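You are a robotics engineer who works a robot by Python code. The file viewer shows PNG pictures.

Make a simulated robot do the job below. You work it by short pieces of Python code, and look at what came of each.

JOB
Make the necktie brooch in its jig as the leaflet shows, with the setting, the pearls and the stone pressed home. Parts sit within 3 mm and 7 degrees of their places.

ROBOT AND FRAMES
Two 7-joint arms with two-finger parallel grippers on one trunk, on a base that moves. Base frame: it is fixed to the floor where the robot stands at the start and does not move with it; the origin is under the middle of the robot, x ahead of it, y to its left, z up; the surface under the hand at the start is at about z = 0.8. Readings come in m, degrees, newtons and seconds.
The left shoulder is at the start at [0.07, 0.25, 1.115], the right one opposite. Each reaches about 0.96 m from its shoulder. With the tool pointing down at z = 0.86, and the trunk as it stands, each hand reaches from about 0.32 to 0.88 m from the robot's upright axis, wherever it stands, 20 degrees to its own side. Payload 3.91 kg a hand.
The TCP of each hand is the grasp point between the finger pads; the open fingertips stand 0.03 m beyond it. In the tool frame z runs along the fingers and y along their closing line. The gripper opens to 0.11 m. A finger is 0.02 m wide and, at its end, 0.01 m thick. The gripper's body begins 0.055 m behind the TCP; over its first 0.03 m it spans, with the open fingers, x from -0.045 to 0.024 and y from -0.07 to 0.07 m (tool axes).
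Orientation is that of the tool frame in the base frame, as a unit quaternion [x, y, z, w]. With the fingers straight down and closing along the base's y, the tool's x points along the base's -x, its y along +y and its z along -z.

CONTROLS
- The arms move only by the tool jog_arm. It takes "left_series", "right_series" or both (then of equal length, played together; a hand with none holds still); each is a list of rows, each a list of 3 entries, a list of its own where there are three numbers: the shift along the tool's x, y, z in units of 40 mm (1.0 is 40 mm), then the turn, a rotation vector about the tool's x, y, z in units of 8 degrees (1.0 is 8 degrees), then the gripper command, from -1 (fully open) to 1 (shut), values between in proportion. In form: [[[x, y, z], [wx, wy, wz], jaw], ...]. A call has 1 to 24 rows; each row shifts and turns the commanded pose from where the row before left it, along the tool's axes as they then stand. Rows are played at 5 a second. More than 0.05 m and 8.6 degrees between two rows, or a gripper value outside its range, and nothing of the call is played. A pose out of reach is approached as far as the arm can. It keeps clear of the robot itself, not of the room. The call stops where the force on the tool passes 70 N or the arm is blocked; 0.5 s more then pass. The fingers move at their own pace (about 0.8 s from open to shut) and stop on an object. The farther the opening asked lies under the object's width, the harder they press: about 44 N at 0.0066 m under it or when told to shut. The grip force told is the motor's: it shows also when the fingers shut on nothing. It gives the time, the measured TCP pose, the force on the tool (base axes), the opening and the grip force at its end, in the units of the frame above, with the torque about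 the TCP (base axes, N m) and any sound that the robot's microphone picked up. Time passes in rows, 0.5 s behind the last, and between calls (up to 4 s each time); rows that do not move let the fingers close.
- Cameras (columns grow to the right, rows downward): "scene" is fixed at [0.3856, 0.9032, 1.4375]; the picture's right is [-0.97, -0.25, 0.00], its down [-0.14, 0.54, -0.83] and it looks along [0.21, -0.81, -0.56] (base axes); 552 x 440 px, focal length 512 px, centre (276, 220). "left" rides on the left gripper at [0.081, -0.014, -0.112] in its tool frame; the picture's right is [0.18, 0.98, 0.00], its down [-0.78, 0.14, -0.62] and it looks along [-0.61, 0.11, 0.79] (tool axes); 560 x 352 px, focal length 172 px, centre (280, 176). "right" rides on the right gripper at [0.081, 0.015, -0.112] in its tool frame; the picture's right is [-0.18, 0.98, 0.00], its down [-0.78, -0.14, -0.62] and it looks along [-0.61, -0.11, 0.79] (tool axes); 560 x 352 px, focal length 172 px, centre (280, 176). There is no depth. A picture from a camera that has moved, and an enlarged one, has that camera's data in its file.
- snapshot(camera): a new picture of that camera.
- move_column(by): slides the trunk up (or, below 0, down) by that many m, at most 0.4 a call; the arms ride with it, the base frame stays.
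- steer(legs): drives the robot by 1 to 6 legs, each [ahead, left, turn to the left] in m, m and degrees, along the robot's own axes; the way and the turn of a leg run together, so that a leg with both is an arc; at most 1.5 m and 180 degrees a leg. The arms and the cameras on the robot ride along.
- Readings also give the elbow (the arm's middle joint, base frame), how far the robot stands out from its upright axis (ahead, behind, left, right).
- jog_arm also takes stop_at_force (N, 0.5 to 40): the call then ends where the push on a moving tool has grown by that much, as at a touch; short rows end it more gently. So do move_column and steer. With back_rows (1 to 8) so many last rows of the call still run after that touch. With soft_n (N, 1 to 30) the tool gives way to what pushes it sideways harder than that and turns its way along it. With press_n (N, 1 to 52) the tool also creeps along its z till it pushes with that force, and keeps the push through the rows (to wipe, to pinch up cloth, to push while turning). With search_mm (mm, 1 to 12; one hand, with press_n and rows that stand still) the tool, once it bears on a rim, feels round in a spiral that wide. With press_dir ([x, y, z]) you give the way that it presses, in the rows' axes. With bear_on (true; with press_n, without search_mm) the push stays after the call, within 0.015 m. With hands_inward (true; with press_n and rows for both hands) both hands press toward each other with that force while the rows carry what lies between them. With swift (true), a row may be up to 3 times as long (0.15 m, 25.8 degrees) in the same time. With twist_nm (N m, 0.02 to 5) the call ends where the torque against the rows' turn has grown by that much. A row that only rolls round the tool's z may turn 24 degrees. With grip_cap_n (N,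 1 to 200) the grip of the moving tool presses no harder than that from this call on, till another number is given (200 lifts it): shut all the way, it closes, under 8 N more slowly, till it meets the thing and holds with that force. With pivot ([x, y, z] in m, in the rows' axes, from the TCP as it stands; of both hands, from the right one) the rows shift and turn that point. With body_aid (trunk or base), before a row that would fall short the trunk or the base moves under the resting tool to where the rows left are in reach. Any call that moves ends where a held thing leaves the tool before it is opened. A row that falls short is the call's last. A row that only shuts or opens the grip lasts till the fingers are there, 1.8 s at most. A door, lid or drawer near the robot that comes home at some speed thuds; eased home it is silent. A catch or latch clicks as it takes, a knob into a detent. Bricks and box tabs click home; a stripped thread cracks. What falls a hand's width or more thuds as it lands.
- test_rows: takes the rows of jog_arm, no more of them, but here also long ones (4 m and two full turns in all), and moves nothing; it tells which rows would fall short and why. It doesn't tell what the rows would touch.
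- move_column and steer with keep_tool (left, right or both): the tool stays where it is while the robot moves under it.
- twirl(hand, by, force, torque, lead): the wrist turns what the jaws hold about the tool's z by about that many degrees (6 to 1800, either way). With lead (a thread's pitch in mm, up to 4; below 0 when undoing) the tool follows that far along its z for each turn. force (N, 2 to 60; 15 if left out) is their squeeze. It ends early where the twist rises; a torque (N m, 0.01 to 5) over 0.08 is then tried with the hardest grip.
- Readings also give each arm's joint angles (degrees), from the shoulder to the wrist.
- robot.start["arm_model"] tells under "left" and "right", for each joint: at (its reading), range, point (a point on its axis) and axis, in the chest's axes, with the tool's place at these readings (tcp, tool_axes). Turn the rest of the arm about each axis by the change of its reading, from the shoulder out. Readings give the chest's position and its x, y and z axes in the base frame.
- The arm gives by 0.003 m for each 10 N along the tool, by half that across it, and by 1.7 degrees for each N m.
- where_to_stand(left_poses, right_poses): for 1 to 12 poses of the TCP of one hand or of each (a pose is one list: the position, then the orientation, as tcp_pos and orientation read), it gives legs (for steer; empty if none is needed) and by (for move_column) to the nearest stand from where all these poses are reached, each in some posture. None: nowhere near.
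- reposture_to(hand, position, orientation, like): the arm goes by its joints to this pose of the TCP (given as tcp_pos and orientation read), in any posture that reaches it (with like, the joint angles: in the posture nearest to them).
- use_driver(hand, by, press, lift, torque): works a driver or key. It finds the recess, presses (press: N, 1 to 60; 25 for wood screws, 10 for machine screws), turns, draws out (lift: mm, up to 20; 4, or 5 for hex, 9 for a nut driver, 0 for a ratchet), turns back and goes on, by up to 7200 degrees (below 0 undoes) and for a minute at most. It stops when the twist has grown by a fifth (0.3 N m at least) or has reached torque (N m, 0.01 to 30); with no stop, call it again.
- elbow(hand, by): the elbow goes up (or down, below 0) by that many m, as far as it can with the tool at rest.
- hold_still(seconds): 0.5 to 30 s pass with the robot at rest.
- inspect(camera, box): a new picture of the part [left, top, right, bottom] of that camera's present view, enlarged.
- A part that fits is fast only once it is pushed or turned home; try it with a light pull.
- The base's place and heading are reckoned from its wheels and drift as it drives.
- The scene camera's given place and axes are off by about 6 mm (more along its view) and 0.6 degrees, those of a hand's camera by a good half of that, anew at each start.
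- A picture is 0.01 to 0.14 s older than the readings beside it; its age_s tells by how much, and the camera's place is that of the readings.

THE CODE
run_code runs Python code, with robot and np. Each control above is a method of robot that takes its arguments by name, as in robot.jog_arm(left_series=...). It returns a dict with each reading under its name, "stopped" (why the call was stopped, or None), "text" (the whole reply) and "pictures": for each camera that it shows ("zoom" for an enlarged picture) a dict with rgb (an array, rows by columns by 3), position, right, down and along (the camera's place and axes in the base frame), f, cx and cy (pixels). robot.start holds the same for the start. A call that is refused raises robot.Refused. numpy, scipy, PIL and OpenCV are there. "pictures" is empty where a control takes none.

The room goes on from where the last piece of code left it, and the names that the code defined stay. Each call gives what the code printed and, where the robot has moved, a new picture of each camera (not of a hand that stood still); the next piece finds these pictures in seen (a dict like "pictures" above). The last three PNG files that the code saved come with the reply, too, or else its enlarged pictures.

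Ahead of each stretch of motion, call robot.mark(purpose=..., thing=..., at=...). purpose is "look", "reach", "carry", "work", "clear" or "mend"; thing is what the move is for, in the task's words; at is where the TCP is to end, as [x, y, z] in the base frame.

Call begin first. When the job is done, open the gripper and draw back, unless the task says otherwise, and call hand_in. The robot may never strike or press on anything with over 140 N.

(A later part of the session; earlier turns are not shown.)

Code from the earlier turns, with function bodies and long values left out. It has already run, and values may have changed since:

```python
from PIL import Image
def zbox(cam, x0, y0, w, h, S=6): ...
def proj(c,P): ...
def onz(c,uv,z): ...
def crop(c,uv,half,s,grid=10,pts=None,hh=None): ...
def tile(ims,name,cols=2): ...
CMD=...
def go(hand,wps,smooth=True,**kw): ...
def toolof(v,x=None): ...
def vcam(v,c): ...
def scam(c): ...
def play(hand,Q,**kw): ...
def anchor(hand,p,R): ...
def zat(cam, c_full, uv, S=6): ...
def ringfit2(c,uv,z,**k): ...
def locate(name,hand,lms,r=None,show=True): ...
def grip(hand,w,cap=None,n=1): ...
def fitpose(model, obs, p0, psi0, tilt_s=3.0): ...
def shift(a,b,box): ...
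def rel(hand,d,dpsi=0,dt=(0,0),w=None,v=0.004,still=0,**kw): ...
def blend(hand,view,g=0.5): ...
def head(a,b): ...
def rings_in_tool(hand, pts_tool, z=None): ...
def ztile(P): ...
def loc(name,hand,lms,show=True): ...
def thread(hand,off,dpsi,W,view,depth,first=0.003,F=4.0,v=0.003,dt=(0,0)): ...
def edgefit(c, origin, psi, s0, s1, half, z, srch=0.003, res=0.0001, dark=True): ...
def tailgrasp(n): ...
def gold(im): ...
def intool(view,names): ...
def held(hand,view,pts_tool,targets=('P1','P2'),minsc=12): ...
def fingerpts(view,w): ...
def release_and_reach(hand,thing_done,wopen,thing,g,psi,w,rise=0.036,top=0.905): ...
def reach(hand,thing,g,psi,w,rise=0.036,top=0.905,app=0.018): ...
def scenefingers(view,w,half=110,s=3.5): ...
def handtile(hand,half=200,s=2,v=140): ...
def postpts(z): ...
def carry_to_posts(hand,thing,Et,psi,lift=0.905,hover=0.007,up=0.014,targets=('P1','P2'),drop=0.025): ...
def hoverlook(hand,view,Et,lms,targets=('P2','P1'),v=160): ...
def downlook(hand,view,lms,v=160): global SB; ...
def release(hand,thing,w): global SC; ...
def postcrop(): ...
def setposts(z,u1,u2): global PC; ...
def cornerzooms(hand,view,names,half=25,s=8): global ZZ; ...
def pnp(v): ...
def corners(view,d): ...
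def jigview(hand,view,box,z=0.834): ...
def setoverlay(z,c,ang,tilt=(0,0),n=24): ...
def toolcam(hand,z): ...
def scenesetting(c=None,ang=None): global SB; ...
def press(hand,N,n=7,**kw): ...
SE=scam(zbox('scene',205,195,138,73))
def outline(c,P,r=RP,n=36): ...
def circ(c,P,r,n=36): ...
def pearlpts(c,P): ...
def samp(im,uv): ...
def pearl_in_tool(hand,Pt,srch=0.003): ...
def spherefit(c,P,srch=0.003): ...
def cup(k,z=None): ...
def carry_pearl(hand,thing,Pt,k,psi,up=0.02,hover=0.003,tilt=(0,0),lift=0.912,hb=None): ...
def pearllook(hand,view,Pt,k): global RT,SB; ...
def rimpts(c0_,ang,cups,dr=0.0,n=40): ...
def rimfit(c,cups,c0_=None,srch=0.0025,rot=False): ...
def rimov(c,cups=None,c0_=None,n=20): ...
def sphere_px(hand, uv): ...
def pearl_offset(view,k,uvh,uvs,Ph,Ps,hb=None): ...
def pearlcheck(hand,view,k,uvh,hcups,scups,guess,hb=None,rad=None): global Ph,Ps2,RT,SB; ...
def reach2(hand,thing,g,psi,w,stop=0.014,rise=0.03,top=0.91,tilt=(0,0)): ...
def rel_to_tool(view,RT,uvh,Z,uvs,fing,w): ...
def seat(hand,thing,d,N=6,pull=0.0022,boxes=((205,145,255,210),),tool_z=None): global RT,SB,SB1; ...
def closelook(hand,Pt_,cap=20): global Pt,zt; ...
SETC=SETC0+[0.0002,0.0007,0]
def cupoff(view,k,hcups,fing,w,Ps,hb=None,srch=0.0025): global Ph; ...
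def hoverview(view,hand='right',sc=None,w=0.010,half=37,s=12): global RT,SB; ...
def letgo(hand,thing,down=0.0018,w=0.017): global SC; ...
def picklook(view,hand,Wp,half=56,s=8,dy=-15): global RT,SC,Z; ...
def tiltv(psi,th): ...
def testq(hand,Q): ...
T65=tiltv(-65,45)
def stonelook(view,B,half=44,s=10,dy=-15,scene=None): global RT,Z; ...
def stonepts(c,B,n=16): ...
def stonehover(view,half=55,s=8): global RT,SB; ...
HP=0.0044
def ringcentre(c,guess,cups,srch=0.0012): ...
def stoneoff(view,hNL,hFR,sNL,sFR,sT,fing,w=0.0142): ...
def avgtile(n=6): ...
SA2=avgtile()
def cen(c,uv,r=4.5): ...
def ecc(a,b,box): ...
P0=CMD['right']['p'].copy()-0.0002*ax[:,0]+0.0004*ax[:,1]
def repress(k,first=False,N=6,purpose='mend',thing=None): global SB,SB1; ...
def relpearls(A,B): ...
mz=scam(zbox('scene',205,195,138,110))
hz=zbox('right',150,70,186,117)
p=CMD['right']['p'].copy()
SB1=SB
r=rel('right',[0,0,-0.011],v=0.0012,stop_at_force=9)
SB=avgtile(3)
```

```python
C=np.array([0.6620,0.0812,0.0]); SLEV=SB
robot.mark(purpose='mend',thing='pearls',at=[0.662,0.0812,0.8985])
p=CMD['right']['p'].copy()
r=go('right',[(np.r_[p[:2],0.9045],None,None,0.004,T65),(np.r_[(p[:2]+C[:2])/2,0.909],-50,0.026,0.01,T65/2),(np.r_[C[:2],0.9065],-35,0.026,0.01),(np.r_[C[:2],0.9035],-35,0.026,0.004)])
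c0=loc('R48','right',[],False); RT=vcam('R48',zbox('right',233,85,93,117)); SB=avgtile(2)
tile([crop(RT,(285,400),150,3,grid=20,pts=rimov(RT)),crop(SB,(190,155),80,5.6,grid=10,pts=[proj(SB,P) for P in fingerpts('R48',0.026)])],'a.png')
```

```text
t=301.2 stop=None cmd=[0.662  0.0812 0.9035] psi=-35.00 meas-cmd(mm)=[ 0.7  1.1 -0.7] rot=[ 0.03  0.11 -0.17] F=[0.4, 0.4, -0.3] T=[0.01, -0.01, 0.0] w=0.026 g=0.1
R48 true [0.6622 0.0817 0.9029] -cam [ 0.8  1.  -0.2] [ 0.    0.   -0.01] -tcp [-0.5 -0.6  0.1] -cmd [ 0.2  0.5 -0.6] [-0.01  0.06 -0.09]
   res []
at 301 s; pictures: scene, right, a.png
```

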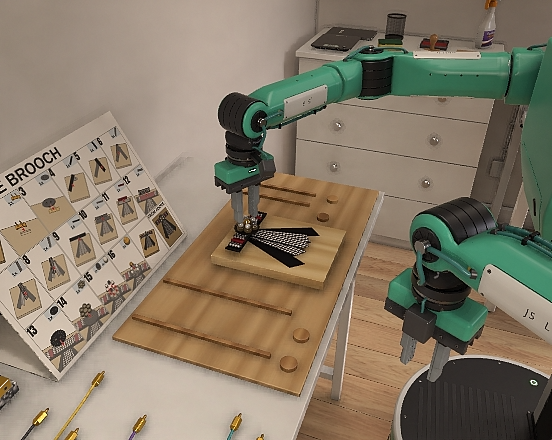

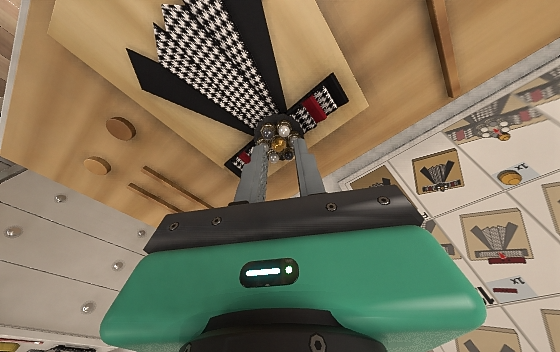

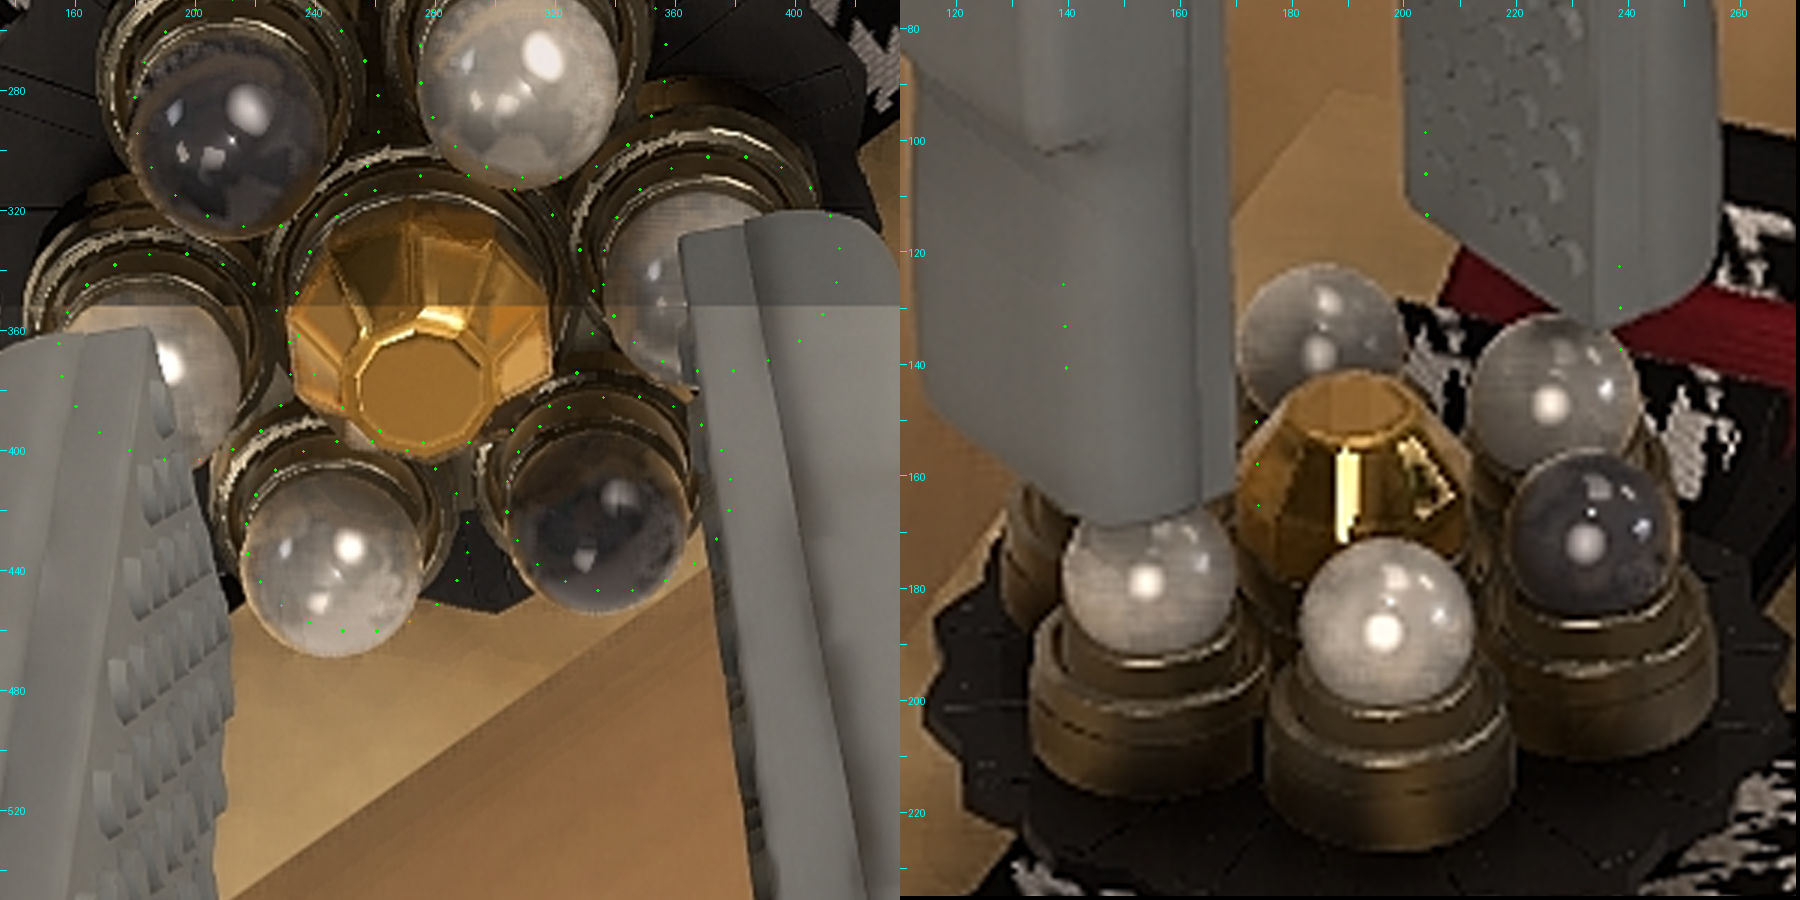

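```python
SB1=SB
p=CMD['right']['p'].copy()
r=go('right',[(p+[-0.001,-0.0004,-0.002],None,None,0.0015),(p+[-0.001,-0.0004,-0.013],None,None,0.0014)],smooth=False,stop_at_force=16)
if r['stopped']: CMD['right']['p'][2]=r['right_tcp_pos'][2]
SB=avgtile(2); RT=zbox('right',233,85,93,117)
tile([crop(RT,(285,400),150,3,grid=20),crop(SB,(190,165),80,5.6,grid=10)],'a.png')
```

```text
t=304.0 stop=stopped in row 10 (right hand): the force on the tool changed by as much as was asked; the commanded pose now lies on the row's line, as far along as the tool got cmd=[0.661  0.0808 0.8905] psi=-35.00 meas-cmd(mm)=[1.1 1.4 8. ] rot=[ 0.03  0.11 -0.17] F=[0.3, -0.3, 3.2] T=[0.0, 0.02, 0.01] w=0.0258 g=0.7
at 304 s; pictures: scene, right, a.png
```

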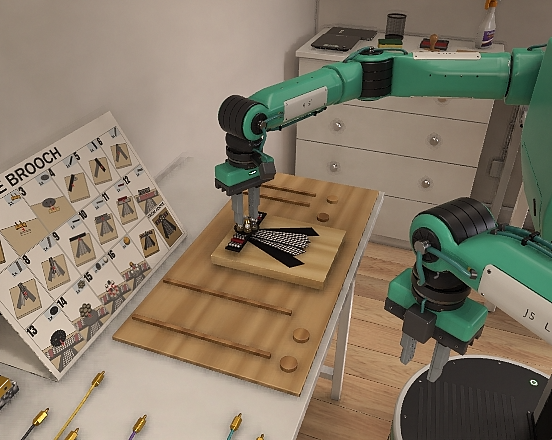

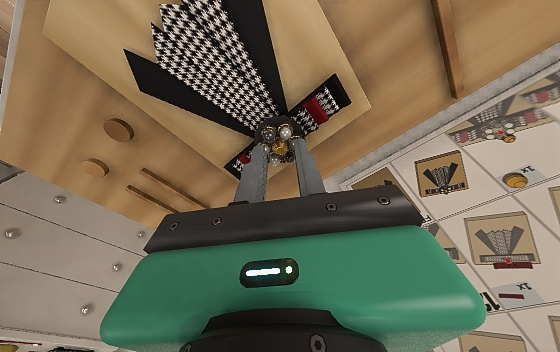

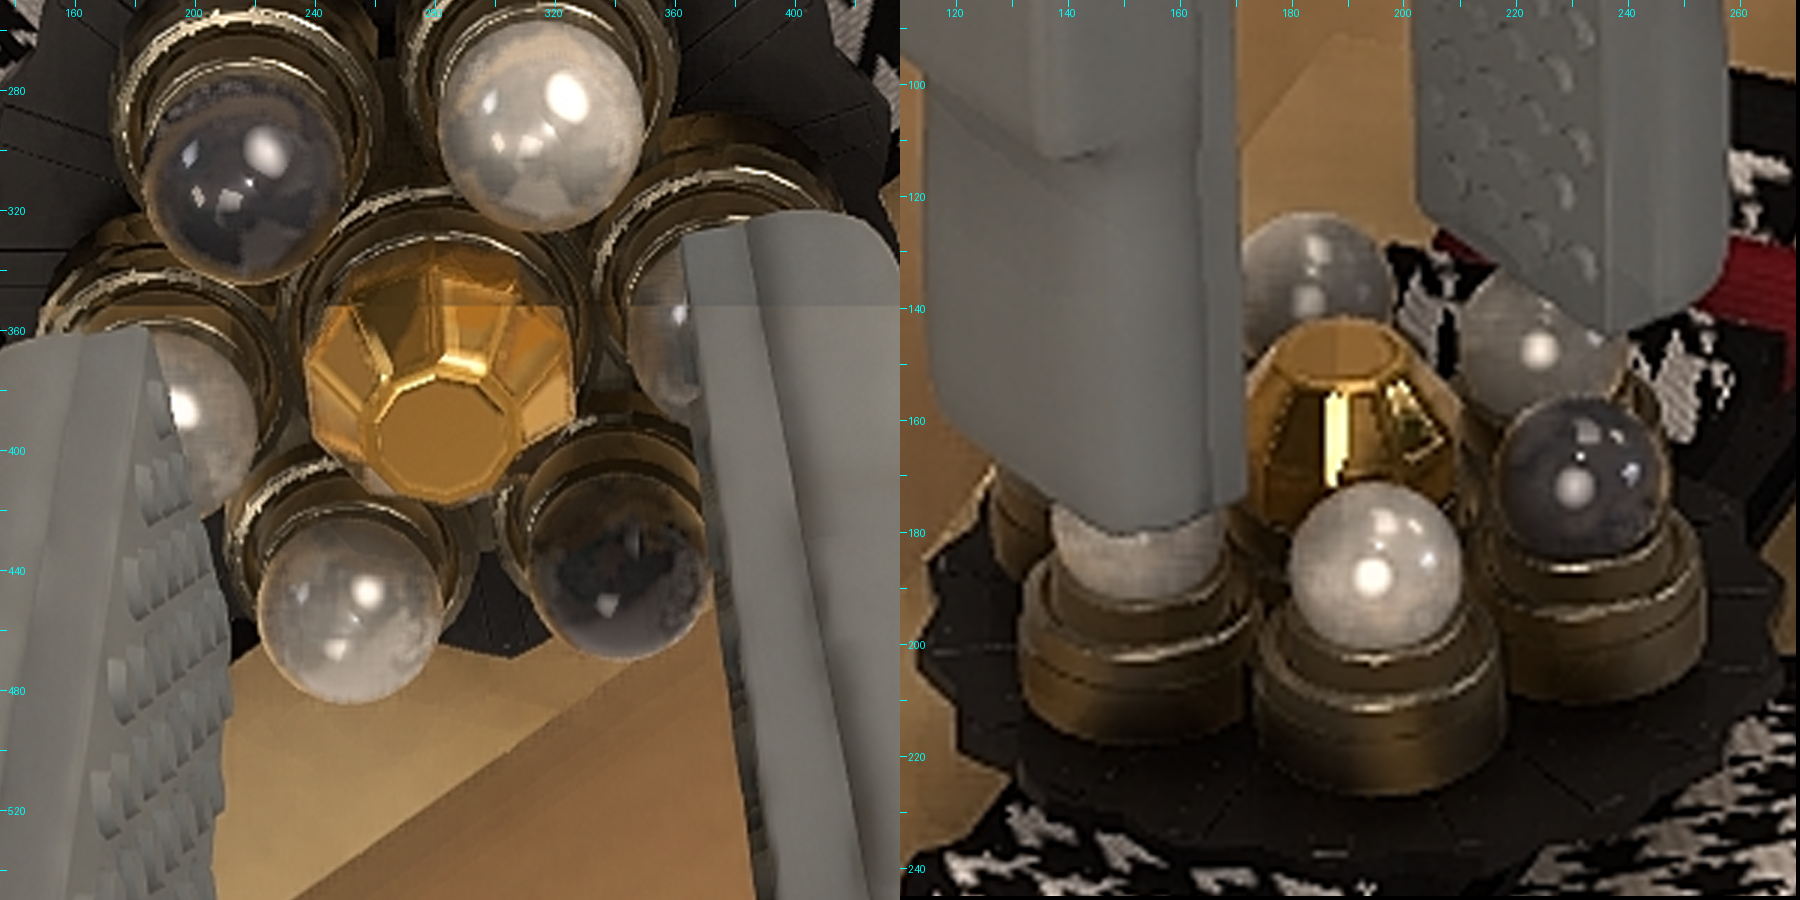

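```python
robot.mark(purpose='mend',thing='dark pearls',at=[0.662,0.0812,0.8985])
p=CMD['right']['p'].copy()
r=go('right',[(np.r_[p[:2],0.9045],None,None,0.003),(np.r_[0.6612,0.0810,0.9055],-95,None,0.01),(np.r_[0.6612,0.0810,0.903],-95,None,0.003)])
c0=loc('R49','right',[],False); RT=vcam('R49',zbox('right',233,85,93,117)); SB=avgtile(2)
tile([crop(RT,(285,400),150,3,grid=20,pts=rimov(RT)),crop(SB,(190,155),80,5.6,grid=10,pts=[proj(SB,P) for P in fingerpts('R49',0.026)])],'b.png')
p,R=toolof('R49'); Ph=onz(RT,np.array([0.,0.]),0.86)
pt,_=spherefit(RT,cup('cNL')+[0,0,HP],0.003); pt2,_=spherefit(RT,cup('cFL')+[0,0,HP],0.003)
o=((pt-cup('cNL'))+(pt2-cup('cFL')))/2; cx=(SETC+o-p)[0]; print('ring centre from TCP',np.round((SETC+o-p)*1000,1))
if abs(cx)<0.0018:
    p=CMD['right']['p'].copy()
    r=go('right',[(p+[cx*0.6,0,-0.002],None,None,0.0015),(p+[cx*0.6,0,-0.013],None,None,0.0014)],smooth=False,stop_at_force=16)
    if r['stopped']: CMD['right']['p'][2]=r['right_tcp_pos'][2]
    SB=avgtile(2); RT=zbox('right',233,85,93,117)
    tile([crop(RT,(285,400),150,3,grid=20),crop(SB,(190,165),80,5.6,grid=10)],'a.png')
```

```text
t=306.7 stop=None cmd=[0.6612 0.081  0.903 ] psi=-95.00 meas-cmd(mm)=[1.4 0.7 0.4] rot=[0.01 0.16 0.06] F=[0.6, -0.7, -0.2] T=[0.01, 0.0, -0.05] w=0.0258 g=0.1
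R49 true [0.6621 0.0815 0.9035] -cam [ 0.7  0.3 -0.1] [-0.01  0.01  0.01] -tcp [-0.5 -0.2  0.1] -cmd [0.9 0.5 0.5] [ 0.13  0.08 -0.03]
   res []
ring centre from TCP [ -0.6   0.5 -40.6]
t=309.3 stop=stopped in row 10 (right hand): the force on the tool changed by as much as was asked; the commanded pose now lies on the row's line, as far along as the tool got cmd=[0.6608 0.081  0.89  ] psi=-95.00 meas-cmd(mm)=[1.2 0.6 8.9] rot=[ 0.16 -0.01  0.22] F=[-0.3, 1.3, 2.8] T=[0.05, 0.01, 0.04] w=0.0259 g=0.4
at 309 s; pictures: scene, right, b.png, a.png
```

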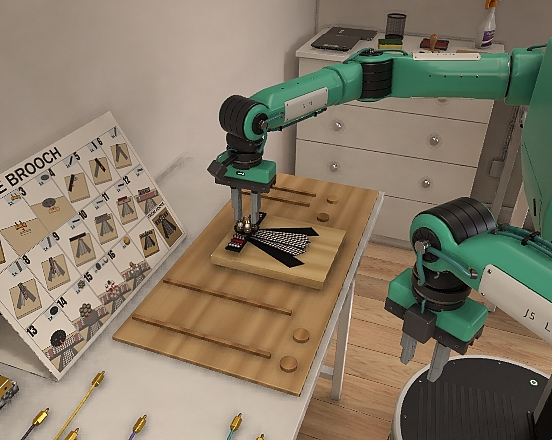

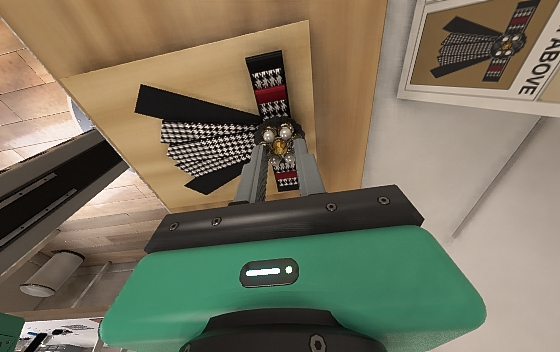

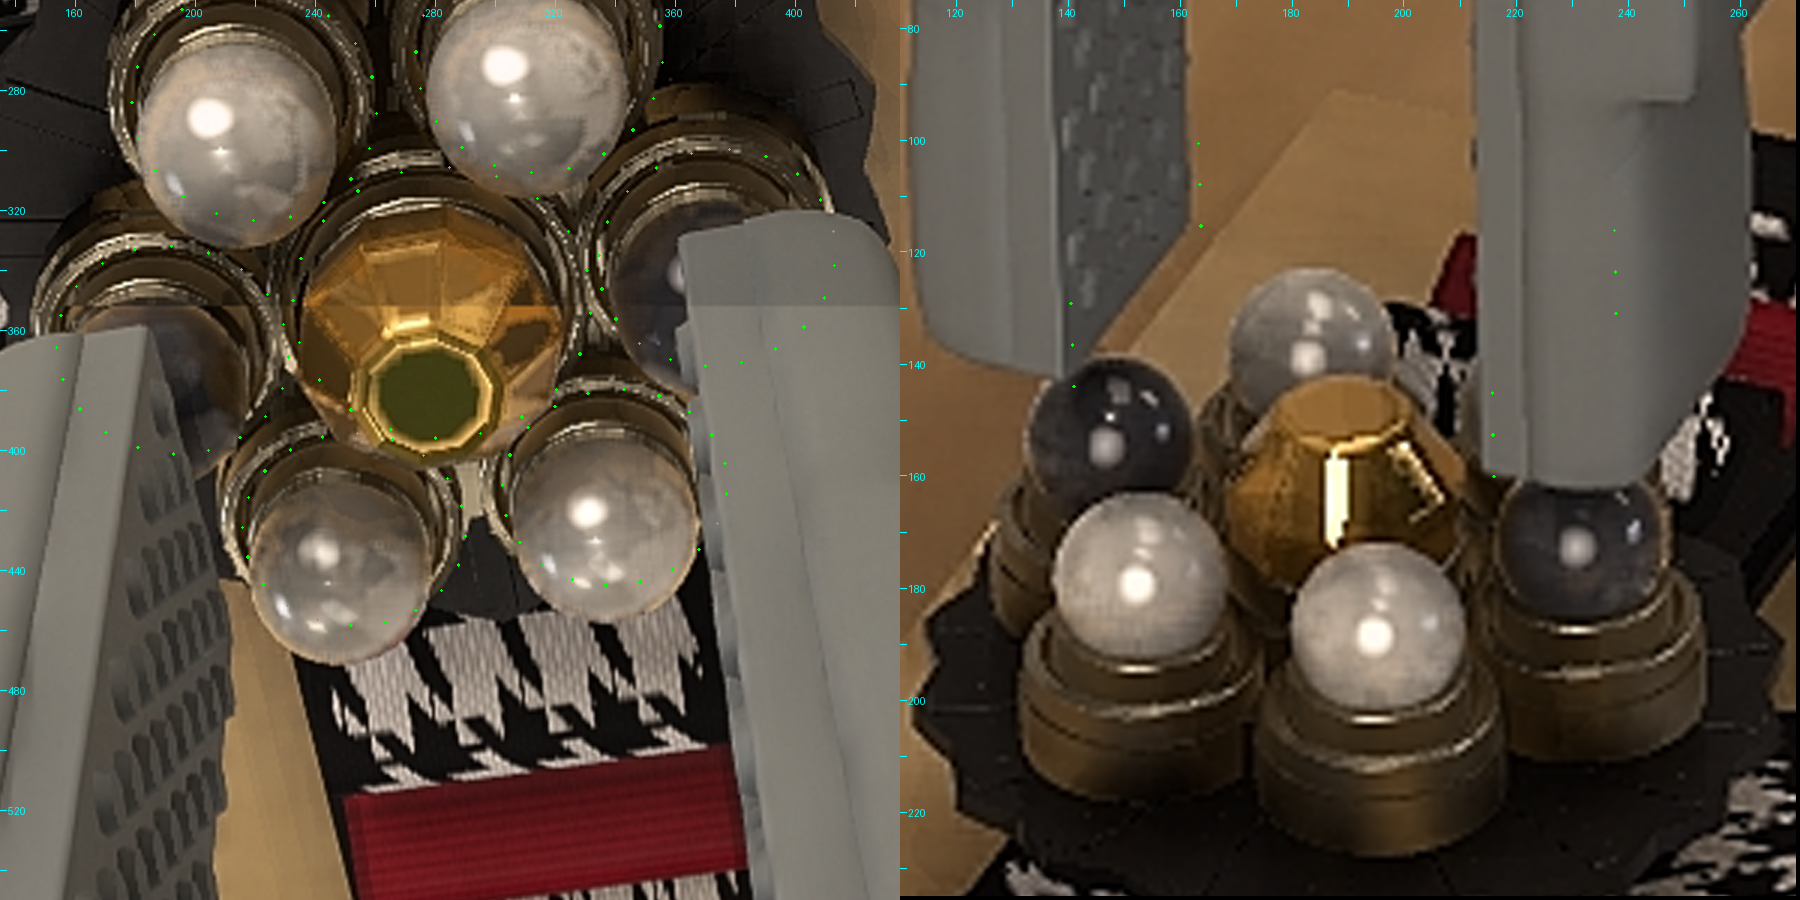

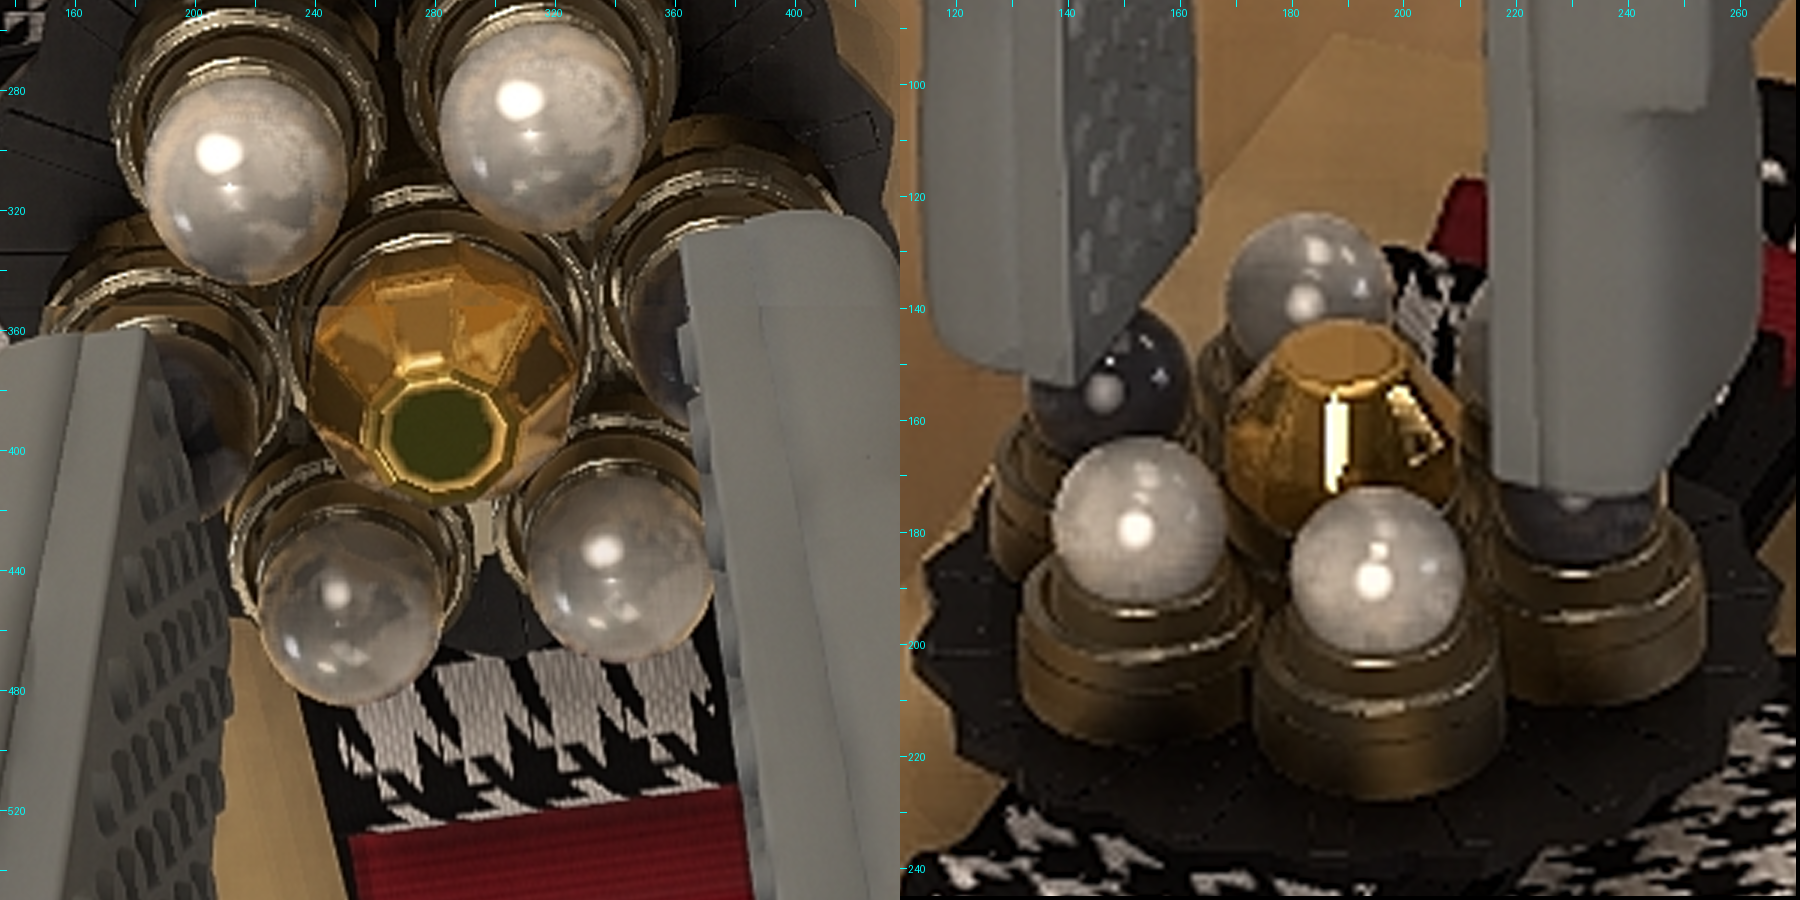

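```python
end=np.array([0.575,0.075,1.01])
robot.mark(purpose='clear',thing='brooch',at=end.tolist())
p=CMD['right']['p'].copy()
r=go('right',[(p+[0,0,0.012],None,None,0.005),(p+[-0.005,0,0.04],None,0.05,0.02),(end,-95,0.08,0.035)])
c0=loc('R50','right',[],False)
mz=scam(zbox('scene',205,195,138,110))
Image.fromarray(mz['rgb']).crop((0,0,830,660)).resize((1660,1320),Image.BICUBIC).save('a.png')
```

```text
t=311.8 stop=None cmd=[0.575 0.075 1.01 ] psi=-95.00 meas-cmd(mm)=[ 1.6  0.6 -1. ] rot=[-0.09 -0.24  0.06] F=[-0.1, -0.9, -0.6] T=[-0.03, 0.02, 0.02] w=0.0796 g=0.0
R50 true [0.5766 0.076  1.0091] -cam [ 0.1 -0.6 -0.2] [-0.  0. -0.] -tcp [-0.   0.4  0.1] -cmd [ 1.6  1.  -0.9] [-0.05 -0.25  0.07]
   res []
at 312 s; pictures: scene, right, a.png
```

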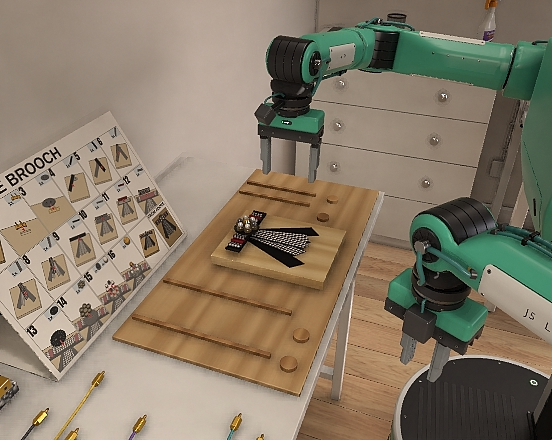

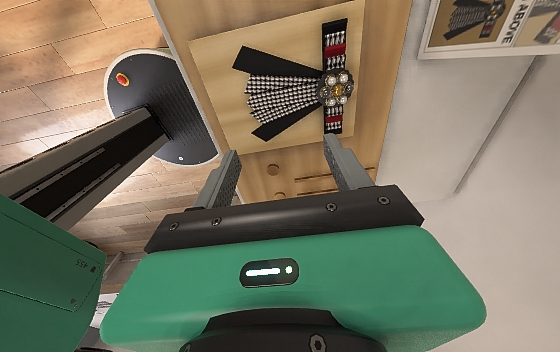

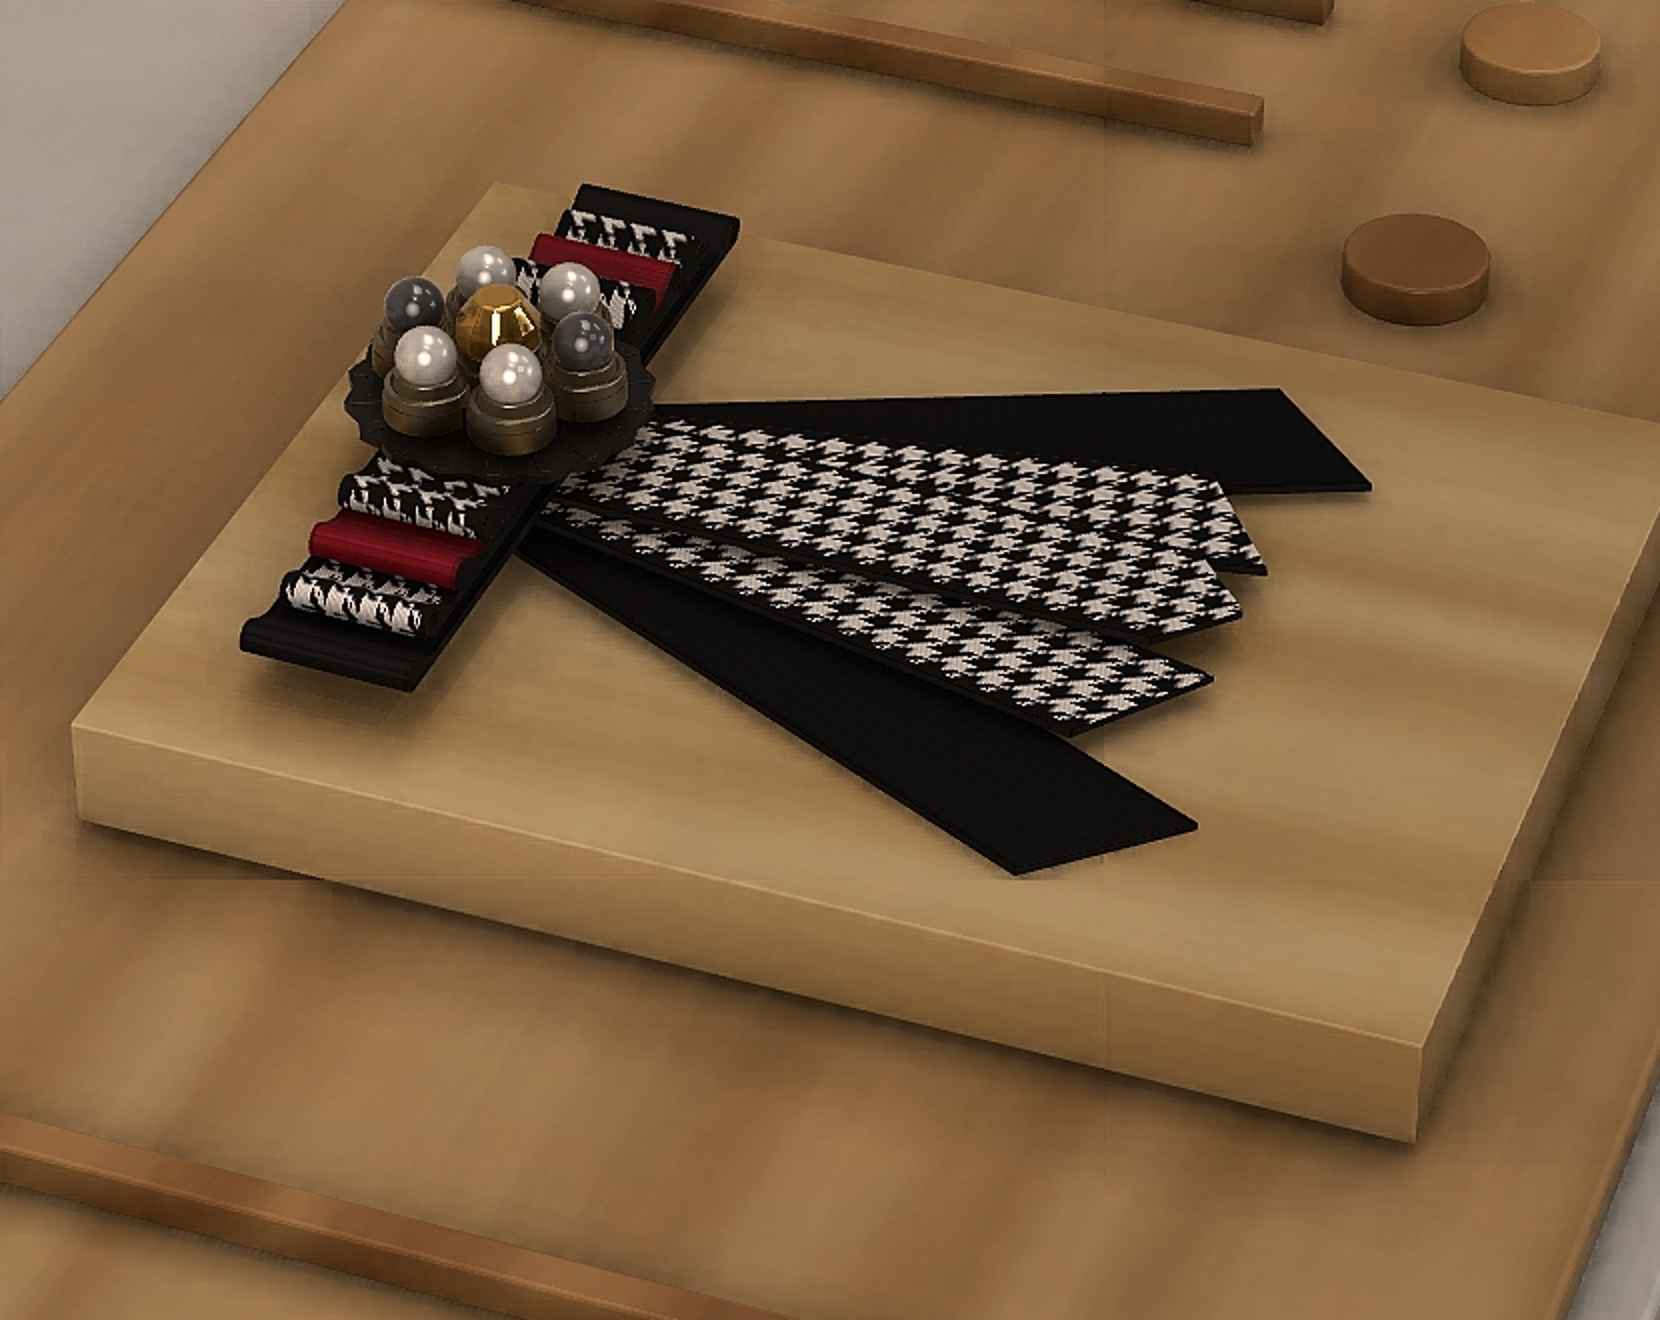

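```python
cornerzooms('right','R50',['jFL','jNL','jNR','jFR'])
lz=zbox('right',420,0,140,70)
Image.fromarray(lz['rgb']).save('b.png')
print(SE['rgb'].shape, SE['cx'],SE['cy'], mz['cx'],mz['cy'])
for n,b in {'cupNL':(234,206,282,230),'cupN':(278,191,320,214),'bowL':(140,260,240,340),'bowR':(285,92,360,140),'tails':(400,220,540,320),'jig':(20,350,100,430)}.items():
    try: print(n,ecc(SE,mz,b))
    except Exception as e: print(n,'no fit')
```

```text
jFL out
(440, 1104, 3) 426.0 150.1 426.0 150.1
cupNL (array([-1.77,  1.75]), 0.95)
cupN (array([-1.38,  1.89]), 0.9)
bowL (array([-1.72,  1.03]), 0.99)
bowR (array([-0.27,  0.78]), 0.85)
tails (array([-1.66,  2.34]), 0.34)
jig (array([-0.35,  0.34]), 0.99)
at 312 s; pictures: corners.png, b.png
```

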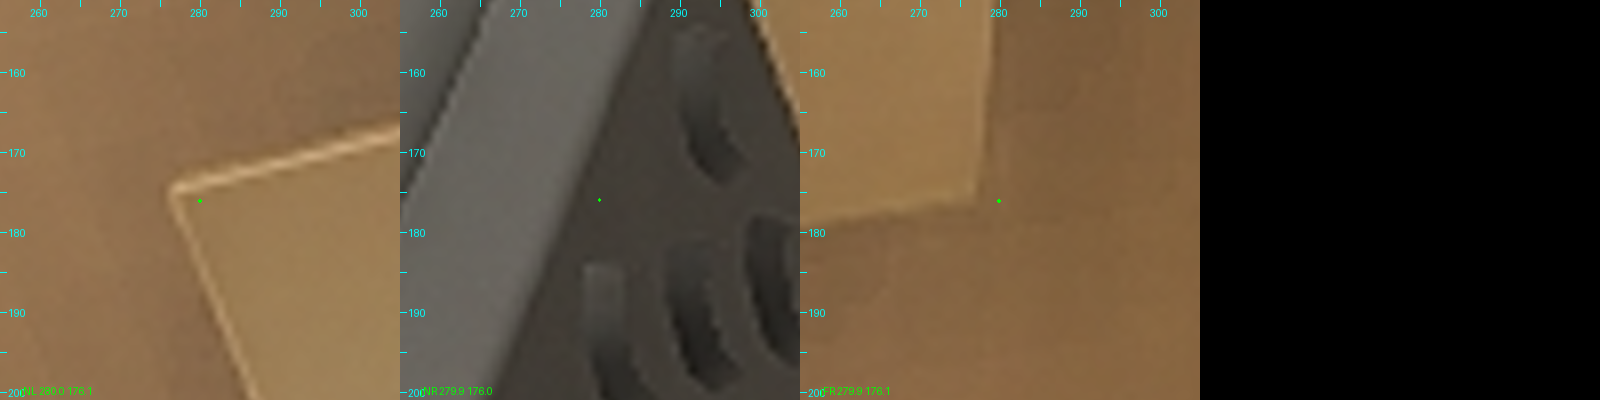

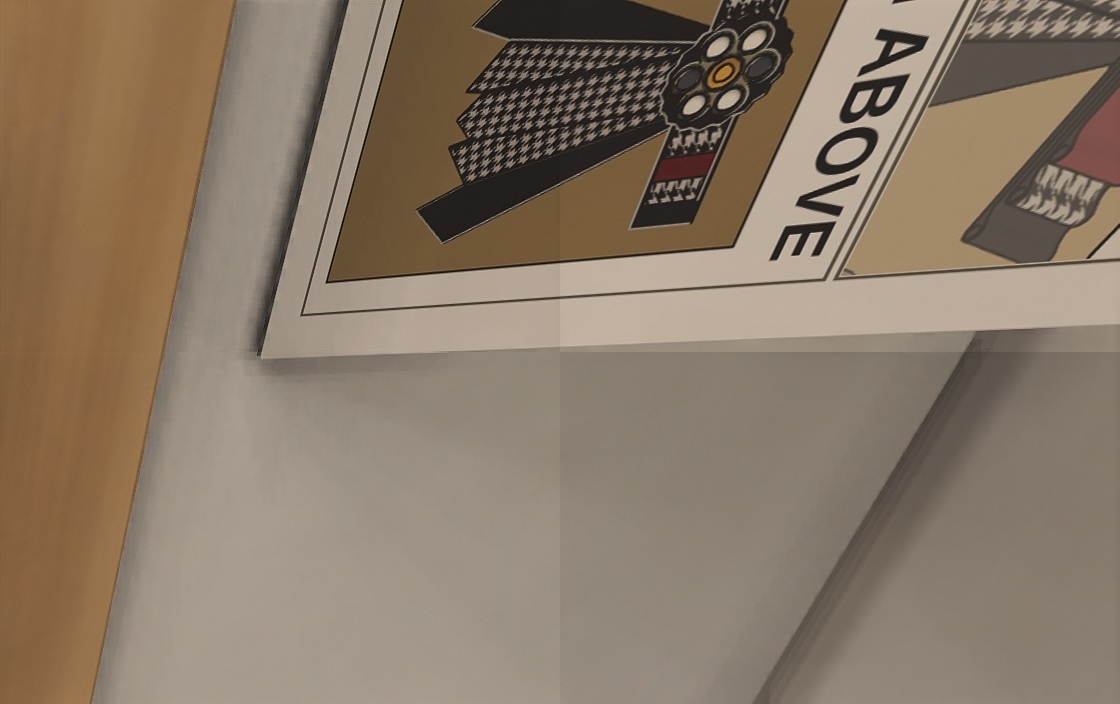

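```python
corners('R50',{'jNL':np.array([276.0,174.0]),'jFR':np.array([277.0,176.2])})
im,zz=jigview('right','R50',(185,5,186,150))
im.save('a.png')
a=Image.fromarray(SE['rgb']).crop((100,60,720,440)); b=Image.fromarray(mz['rgb']).crop((100,60,720,440))
tile([a.resize((930,570)),b.resize((930,570))],'b.png')
```

```text
R50 true [0.5772 0.0756 1.009 ] -cam [ 0.7 -1.  -0.2] [-0.01 -0.01  0.03] -tcp [ 0.6 -0.   0. ] -cmd [ 2.2  0.6 -1. ] [-0.06 -0.27  0.1 ]
   res [ 0.   0.4  0.5 -0.5]
at 312 s; pictures: a.png, b.png
```

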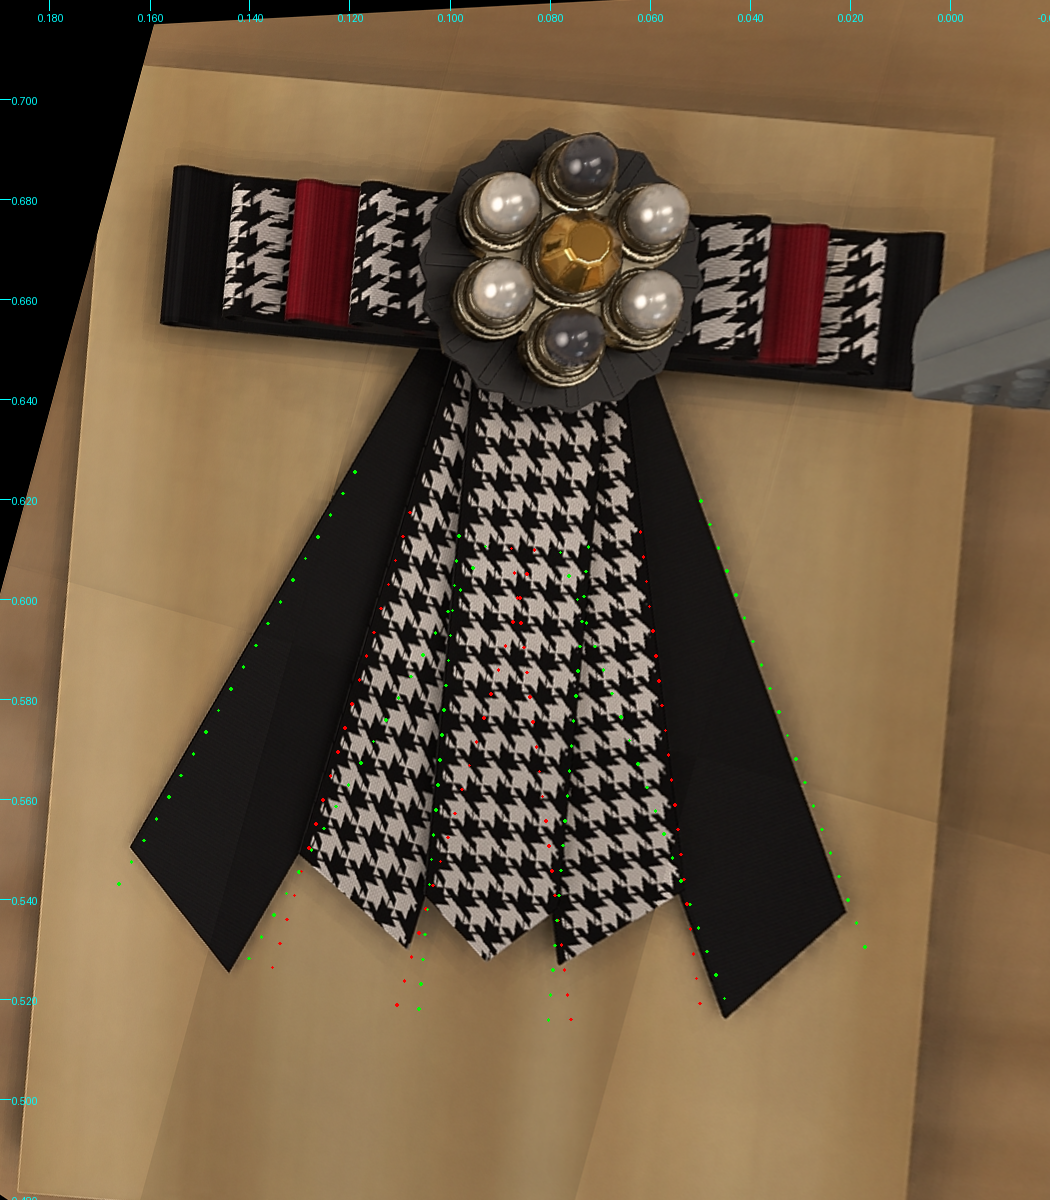

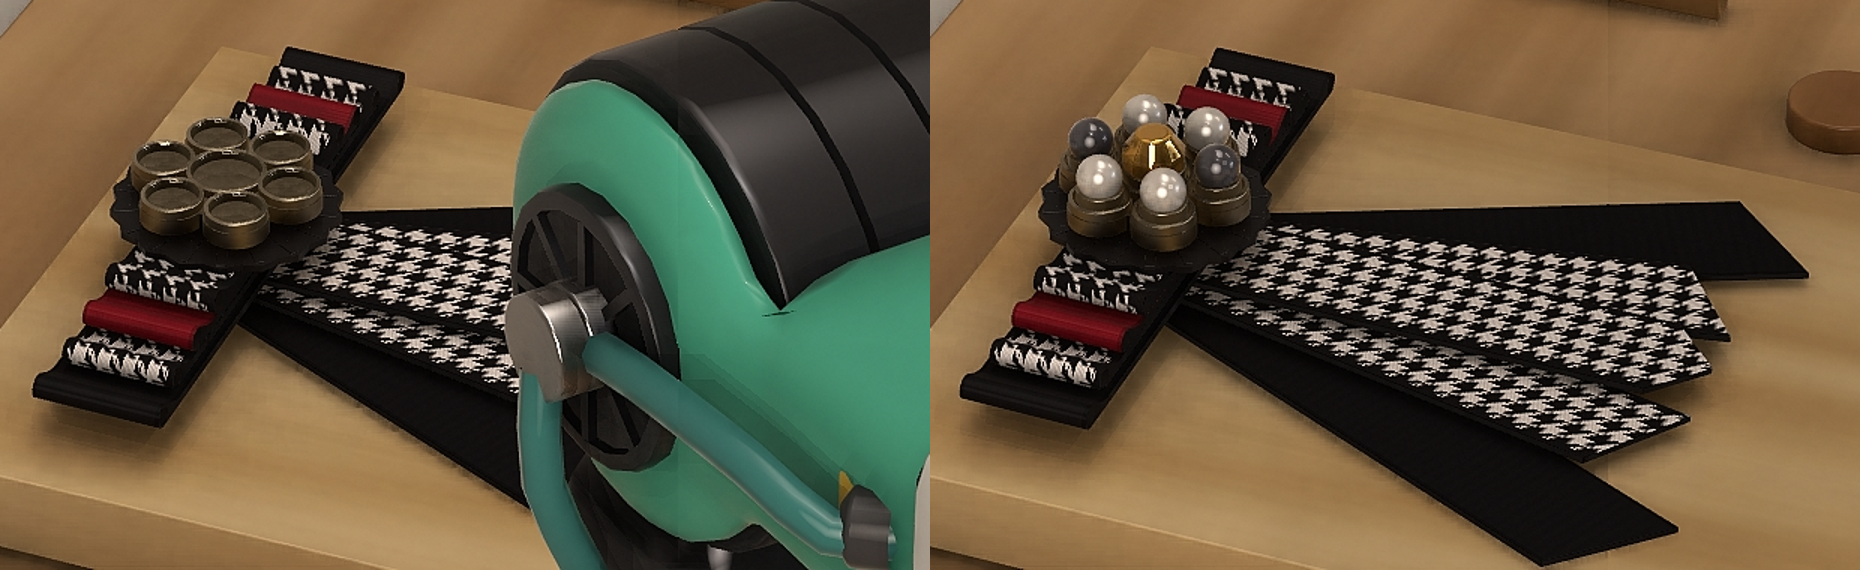

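Request:
hand_in()

```text
Handed in.
```

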